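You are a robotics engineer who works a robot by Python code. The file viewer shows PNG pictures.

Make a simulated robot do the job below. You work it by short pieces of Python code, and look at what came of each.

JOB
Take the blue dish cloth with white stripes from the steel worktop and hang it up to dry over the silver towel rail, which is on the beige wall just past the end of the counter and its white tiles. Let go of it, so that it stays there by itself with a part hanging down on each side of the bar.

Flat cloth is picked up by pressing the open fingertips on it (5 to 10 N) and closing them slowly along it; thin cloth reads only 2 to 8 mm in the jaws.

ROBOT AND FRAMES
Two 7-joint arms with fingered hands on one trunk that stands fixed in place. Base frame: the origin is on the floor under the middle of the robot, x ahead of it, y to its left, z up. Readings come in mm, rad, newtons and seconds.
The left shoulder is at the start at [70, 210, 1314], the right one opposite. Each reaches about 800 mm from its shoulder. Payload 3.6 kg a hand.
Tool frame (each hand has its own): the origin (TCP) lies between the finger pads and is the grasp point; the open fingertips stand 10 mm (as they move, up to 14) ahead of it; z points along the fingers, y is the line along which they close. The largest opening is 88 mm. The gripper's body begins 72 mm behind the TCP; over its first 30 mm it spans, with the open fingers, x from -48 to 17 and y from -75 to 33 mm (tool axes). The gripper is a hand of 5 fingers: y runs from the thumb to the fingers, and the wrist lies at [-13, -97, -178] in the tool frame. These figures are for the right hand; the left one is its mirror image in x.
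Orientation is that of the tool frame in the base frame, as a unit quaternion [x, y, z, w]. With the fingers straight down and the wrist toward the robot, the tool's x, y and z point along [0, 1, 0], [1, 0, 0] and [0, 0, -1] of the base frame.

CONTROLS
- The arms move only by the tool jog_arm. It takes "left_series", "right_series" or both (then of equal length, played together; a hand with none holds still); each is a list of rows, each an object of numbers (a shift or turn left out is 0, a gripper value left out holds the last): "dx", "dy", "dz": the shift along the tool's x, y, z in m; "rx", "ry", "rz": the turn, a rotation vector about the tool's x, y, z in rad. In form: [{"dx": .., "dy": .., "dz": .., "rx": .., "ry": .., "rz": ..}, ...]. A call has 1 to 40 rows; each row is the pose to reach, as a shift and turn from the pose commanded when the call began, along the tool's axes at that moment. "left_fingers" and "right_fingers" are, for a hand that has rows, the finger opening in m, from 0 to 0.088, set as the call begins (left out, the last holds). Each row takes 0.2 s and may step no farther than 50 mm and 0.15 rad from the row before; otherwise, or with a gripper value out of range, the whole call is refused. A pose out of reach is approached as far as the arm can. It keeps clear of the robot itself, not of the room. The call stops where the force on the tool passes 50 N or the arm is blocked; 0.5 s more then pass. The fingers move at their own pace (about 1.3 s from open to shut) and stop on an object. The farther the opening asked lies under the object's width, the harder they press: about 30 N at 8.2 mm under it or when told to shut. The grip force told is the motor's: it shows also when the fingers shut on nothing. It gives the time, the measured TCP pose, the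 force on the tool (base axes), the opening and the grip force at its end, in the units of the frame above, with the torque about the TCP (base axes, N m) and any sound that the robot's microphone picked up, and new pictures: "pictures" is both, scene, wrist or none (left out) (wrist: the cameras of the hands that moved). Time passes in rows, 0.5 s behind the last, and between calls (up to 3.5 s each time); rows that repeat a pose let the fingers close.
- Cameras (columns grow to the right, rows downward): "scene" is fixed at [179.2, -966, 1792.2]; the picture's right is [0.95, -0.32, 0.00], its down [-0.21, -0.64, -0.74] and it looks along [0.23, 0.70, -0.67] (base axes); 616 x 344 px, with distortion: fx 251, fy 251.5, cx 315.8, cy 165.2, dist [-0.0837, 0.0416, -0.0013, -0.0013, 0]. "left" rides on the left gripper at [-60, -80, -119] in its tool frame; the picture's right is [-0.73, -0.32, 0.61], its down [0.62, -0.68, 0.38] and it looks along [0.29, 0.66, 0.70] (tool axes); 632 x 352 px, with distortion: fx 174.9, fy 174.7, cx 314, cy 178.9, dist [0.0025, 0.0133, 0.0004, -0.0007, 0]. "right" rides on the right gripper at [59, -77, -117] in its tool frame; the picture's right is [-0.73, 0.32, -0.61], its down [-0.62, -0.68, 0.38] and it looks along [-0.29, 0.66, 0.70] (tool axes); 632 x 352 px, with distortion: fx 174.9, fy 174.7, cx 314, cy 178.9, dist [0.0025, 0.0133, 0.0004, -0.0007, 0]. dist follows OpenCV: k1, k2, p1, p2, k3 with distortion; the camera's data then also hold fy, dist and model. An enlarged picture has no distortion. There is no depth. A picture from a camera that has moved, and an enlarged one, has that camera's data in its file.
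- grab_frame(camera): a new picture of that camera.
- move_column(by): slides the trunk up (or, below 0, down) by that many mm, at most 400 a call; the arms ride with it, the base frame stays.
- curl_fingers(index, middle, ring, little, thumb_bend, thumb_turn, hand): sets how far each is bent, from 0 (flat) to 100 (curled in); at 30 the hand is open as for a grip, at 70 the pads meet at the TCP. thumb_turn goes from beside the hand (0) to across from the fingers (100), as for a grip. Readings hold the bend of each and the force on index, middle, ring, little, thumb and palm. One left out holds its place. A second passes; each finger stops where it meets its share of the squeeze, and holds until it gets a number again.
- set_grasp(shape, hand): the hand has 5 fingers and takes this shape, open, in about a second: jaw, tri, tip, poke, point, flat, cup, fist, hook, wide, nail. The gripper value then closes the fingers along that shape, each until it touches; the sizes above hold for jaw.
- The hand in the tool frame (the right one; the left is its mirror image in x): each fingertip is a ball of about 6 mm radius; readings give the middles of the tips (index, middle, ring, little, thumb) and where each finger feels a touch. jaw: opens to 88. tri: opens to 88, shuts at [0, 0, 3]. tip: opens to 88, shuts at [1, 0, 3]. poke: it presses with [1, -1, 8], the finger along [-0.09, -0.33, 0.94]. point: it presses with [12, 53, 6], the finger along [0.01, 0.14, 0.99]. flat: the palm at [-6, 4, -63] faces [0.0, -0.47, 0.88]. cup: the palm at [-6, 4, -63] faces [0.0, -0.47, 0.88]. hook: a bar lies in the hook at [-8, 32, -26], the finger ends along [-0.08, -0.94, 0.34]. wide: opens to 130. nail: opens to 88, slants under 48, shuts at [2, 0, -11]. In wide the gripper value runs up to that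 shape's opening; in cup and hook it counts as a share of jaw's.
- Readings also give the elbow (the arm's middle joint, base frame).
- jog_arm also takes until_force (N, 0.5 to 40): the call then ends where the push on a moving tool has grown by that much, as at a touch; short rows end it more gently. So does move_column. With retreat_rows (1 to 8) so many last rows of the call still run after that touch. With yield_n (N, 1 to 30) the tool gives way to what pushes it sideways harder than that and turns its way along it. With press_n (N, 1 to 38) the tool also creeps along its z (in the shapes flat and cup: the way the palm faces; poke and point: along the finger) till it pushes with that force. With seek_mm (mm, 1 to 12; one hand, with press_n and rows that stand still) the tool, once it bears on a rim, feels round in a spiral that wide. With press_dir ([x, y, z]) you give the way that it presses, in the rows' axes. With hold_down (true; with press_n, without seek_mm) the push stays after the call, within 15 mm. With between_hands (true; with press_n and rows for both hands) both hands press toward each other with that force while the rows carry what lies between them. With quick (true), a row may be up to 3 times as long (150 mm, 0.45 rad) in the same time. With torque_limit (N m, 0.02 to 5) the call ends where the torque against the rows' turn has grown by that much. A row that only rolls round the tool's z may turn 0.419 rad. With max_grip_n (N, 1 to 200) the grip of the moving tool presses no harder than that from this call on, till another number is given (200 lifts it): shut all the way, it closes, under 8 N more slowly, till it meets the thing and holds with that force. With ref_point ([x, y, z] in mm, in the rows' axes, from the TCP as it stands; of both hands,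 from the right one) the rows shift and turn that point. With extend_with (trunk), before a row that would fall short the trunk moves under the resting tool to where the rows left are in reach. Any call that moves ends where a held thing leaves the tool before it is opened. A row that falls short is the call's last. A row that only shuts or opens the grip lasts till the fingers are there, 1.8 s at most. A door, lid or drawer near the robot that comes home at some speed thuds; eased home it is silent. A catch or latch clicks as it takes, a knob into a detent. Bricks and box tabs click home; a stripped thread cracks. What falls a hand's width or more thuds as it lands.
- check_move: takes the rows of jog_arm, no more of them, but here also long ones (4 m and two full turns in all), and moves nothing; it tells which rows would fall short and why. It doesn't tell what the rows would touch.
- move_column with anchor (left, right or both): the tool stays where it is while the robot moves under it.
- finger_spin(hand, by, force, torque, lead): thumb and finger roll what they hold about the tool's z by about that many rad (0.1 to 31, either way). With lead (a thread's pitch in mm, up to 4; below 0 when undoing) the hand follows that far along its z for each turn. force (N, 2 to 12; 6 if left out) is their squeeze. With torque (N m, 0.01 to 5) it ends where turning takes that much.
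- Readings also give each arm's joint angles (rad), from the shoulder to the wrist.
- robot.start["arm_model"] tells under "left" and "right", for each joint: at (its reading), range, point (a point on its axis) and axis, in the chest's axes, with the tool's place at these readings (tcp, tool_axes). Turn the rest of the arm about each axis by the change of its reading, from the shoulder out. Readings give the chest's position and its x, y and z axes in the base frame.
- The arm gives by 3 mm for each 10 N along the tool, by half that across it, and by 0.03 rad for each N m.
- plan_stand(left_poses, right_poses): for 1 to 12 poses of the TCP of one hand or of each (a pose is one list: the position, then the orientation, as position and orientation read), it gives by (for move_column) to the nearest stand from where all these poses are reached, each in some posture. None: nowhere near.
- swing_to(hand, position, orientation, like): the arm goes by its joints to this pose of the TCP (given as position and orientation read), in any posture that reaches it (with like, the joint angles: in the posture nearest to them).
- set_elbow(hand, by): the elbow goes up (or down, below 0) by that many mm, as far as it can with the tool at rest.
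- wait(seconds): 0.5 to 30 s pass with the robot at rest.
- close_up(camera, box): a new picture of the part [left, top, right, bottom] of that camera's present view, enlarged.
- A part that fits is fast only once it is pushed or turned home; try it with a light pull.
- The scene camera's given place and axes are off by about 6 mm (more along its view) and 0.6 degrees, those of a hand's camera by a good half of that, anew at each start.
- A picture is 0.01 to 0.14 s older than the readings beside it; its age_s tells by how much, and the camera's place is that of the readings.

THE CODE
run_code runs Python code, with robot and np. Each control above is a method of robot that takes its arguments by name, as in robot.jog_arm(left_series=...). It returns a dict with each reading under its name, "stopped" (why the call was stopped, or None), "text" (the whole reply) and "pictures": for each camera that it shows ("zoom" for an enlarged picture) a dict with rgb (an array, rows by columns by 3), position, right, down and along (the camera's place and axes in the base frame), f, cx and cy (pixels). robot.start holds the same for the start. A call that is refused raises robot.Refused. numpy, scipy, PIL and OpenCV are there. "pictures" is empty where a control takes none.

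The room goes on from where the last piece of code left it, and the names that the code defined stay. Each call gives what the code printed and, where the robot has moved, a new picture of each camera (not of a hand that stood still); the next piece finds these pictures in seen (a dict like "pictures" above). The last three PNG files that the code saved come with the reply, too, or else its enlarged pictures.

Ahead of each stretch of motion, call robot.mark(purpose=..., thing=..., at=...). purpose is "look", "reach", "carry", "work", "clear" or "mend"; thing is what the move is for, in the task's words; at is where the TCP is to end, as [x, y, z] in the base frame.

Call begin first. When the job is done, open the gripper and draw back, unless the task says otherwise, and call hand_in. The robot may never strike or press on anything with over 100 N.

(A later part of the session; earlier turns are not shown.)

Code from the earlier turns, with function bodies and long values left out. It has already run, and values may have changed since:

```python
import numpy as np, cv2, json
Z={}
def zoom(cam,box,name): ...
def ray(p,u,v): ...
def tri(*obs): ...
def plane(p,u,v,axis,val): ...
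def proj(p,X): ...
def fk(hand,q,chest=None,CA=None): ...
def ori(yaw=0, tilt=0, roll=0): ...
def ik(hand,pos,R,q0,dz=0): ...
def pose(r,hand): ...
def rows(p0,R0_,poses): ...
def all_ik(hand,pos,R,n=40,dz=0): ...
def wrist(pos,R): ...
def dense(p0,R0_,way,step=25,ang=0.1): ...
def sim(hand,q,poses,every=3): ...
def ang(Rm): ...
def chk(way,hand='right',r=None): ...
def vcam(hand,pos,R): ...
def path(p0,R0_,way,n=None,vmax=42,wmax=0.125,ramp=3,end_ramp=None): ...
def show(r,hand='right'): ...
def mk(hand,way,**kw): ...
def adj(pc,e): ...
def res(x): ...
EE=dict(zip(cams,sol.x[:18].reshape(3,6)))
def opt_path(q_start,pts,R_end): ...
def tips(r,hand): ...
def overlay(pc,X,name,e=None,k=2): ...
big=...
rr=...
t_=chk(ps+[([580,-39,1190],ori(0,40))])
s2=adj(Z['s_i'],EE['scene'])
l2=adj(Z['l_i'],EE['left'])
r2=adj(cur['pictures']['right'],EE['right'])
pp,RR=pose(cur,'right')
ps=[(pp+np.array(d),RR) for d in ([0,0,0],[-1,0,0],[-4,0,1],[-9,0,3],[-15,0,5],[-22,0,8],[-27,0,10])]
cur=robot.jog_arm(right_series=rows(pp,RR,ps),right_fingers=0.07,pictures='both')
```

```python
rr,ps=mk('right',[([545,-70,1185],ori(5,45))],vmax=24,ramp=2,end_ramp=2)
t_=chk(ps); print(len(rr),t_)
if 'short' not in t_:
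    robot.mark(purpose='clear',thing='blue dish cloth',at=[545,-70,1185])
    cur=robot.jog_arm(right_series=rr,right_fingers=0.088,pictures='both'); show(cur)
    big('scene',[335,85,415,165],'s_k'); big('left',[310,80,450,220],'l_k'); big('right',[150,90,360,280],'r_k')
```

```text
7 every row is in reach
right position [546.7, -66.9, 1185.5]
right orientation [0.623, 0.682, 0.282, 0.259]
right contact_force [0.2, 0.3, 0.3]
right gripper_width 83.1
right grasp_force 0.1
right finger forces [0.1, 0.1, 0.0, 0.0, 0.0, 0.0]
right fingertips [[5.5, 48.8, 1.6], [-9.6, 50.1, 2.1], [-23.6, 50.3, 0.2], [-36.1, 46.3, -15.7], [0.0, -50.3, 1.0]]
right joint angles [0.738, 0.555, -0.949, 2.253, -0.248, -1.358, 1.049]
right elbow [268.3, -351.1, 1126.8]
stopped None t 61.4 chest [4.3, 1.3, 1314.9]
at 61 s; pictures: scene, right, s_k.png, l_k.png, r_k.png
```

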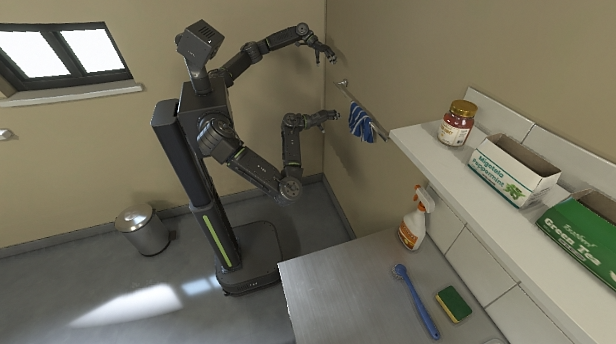

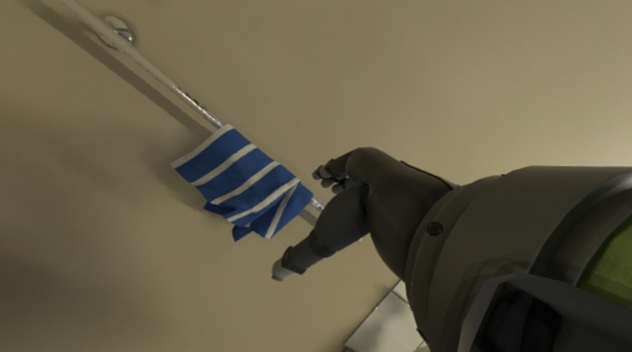

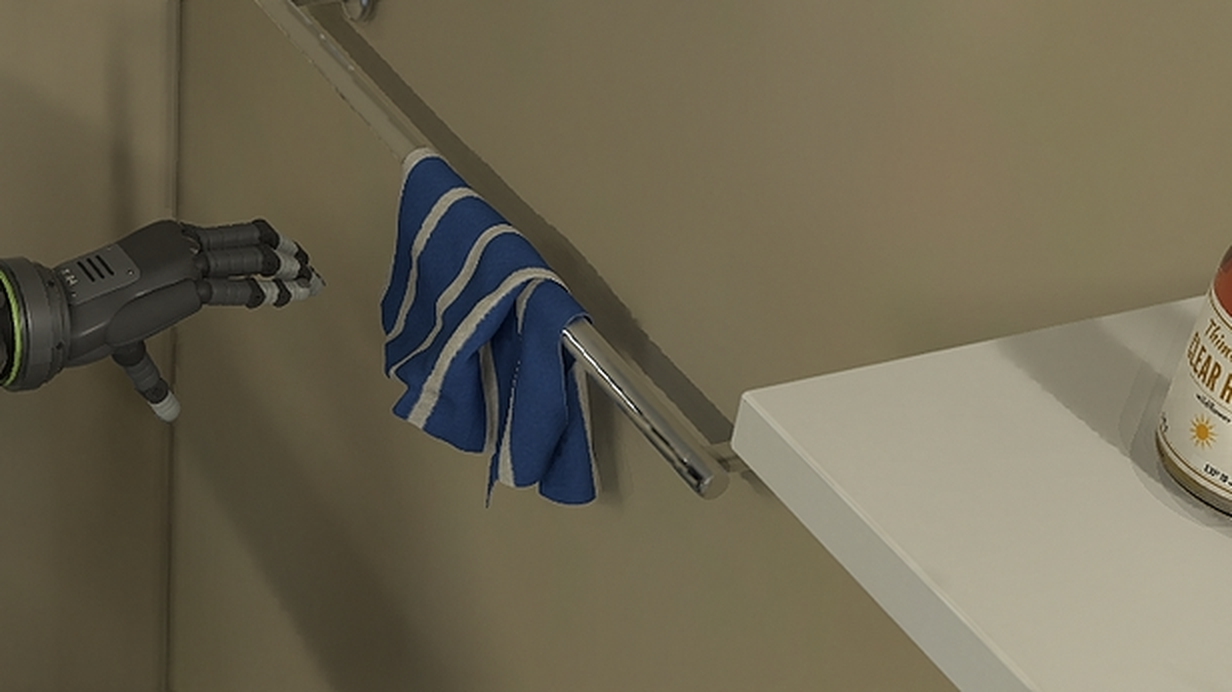

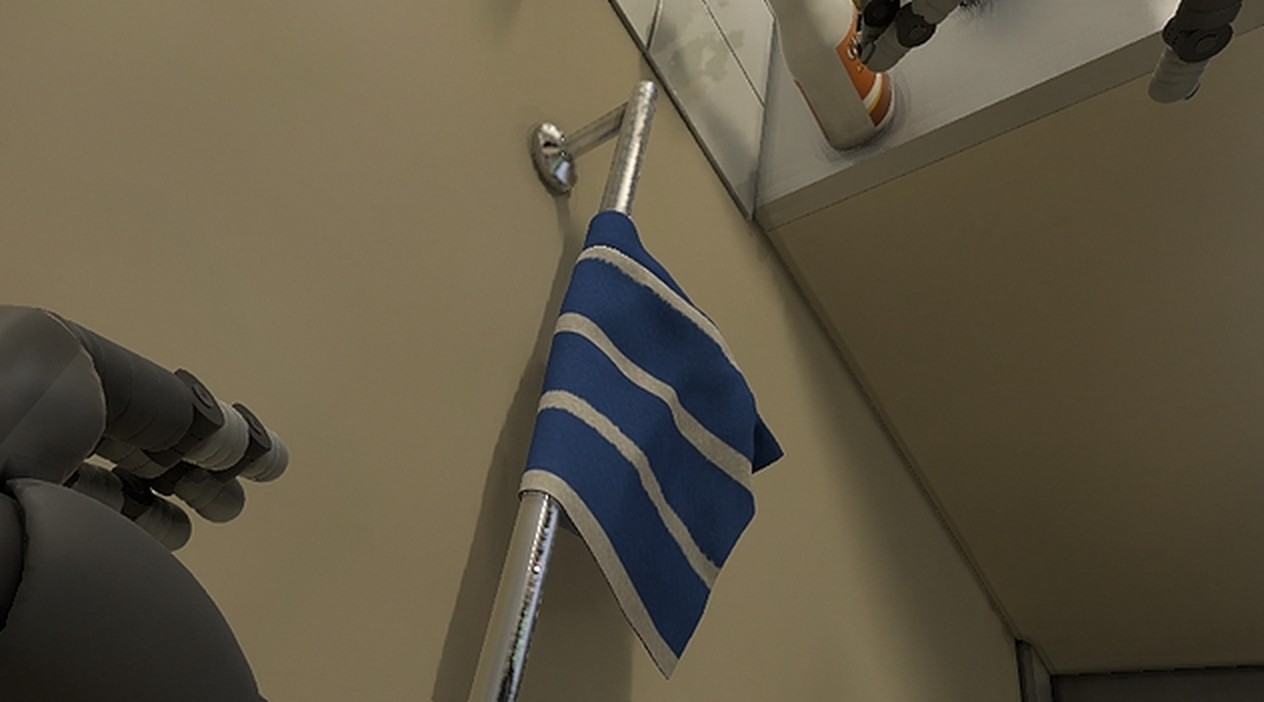

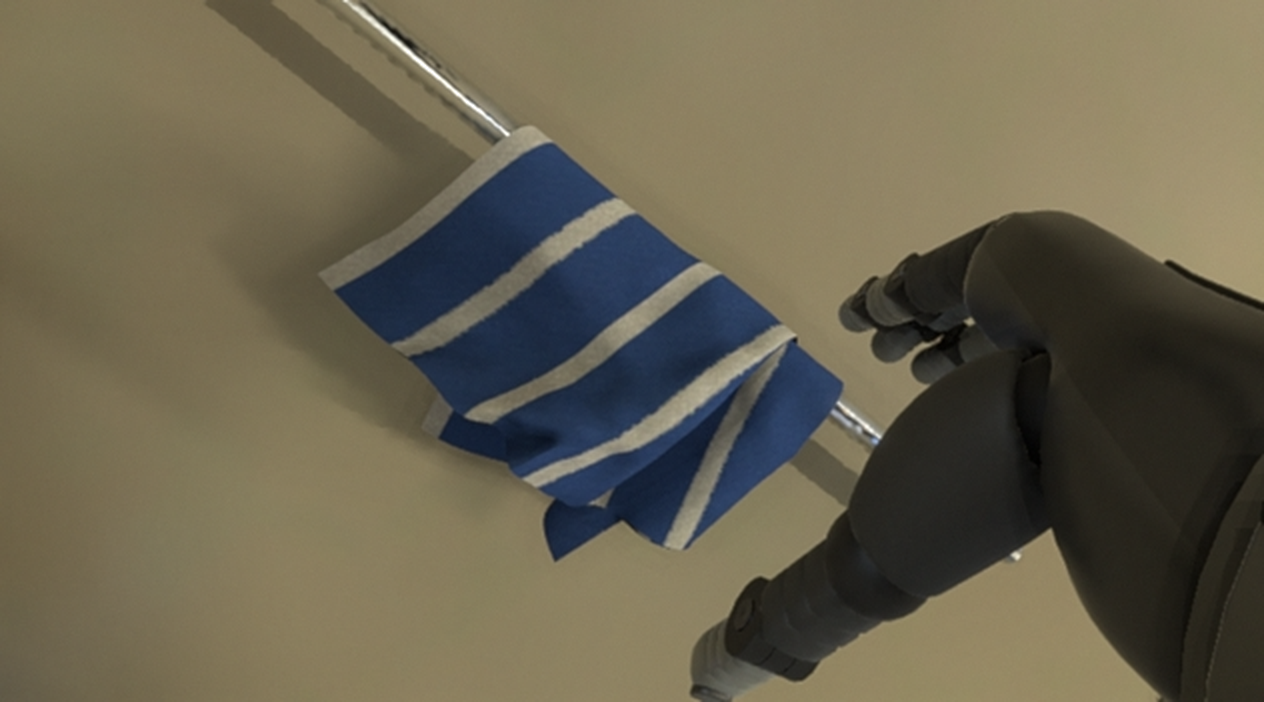

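```python
before=Z['r_k']['rgb'].astype(int)
s2=adj(Z['s_k'],EE['scene']); l2=adj(Z['l_k'],EE['left']); r2=adj(Z['r_k'],EE['right'])
print('front white corner',tri((l2,668/2,678/2),(r2,318/2,274/2)))
print('front mid stripe end',tri((s2,418/2,424/2),(r2,531/2,482/2)))
print('back blue corner',tri((s2,487/2,505/2),(r2,555/2,560/2),(l2,783/2,455/2)))
print('back white corner',plane(r2,422/2,427/2,0,755))
robot.wait(seconds=5)
big('right',[150,90,360,280],'r_m2'); big('scene',[335,85,415,165],'s_m2')
def mask(a): a=a.astype(int); return (a[...,2]-a[...,0]>15)
m0,m1=mask(before),mask(Z['r_m2']['rgb']); print(m0.sum(),m1.sum(),(m0^m1).sum(),np.argwhere(m0).mean(0),np.argwhere(m1).mean(0))
```

```text
front white corner (array([ 723.3,  116.1, 1065.5]), [0.7, 0.7])
front mid stripe end (array([ 691.6,  -18.5, 1057.3]), [3.5, 3.5])
back blue corner (array([ 712.8,  -56.5, 1017.1]), [9.2, 9.0, 12.3])
back white corner [ 755.    44.5 1018.4]
21681 21481 258 [175.87 294.5 ] [175.69 294.64]
at 66 s; pictures: scene, r_m2.png, s_m2.png
```

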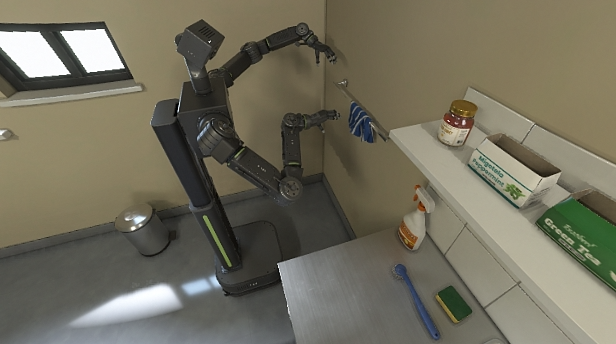

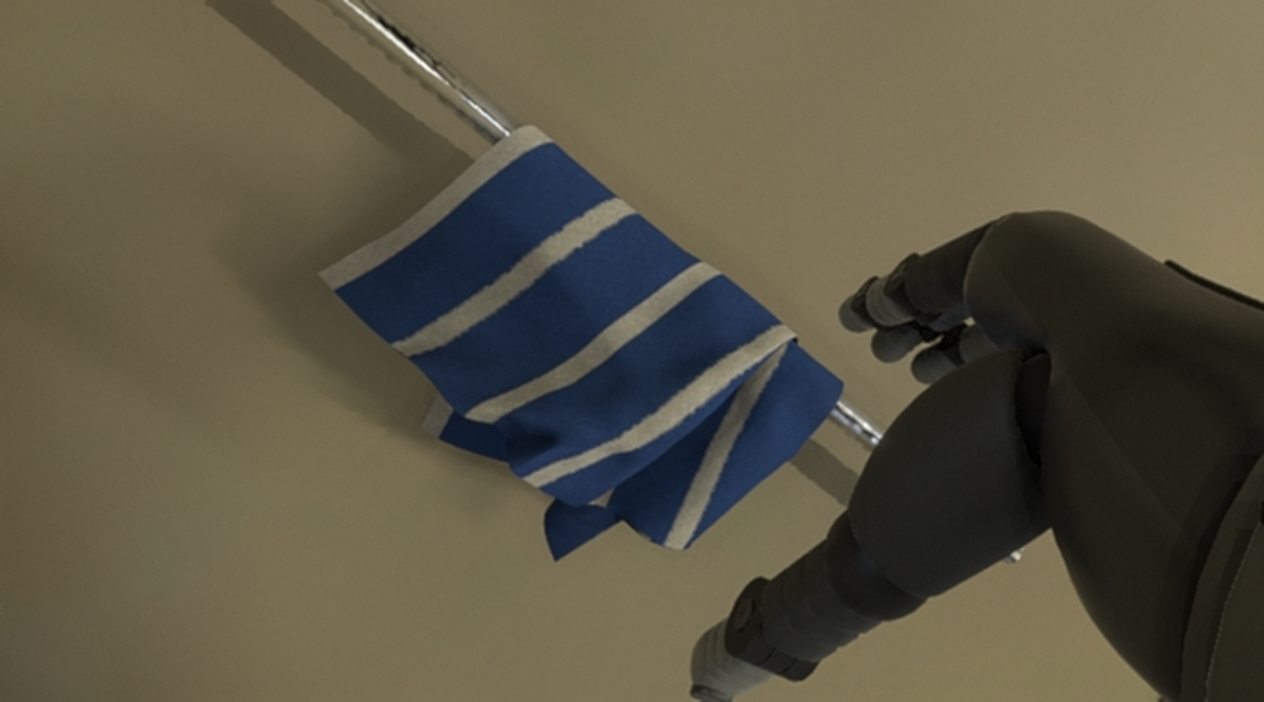

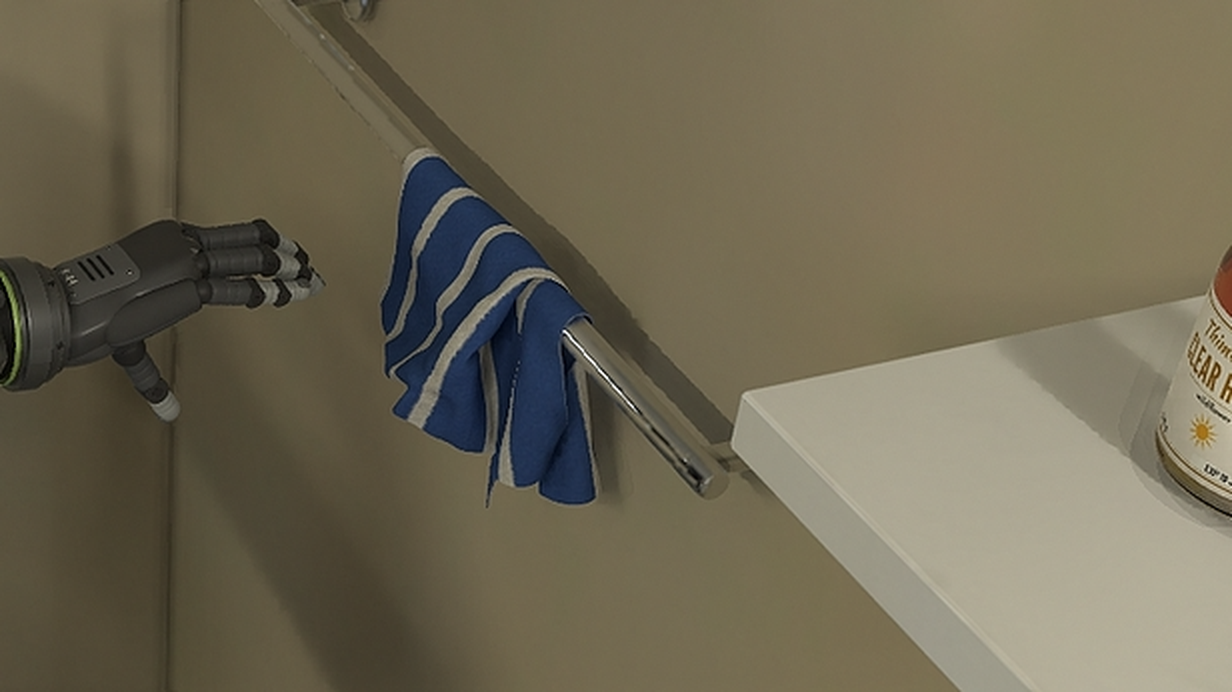

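Request:
hand_in()

```text
Handed in.
```

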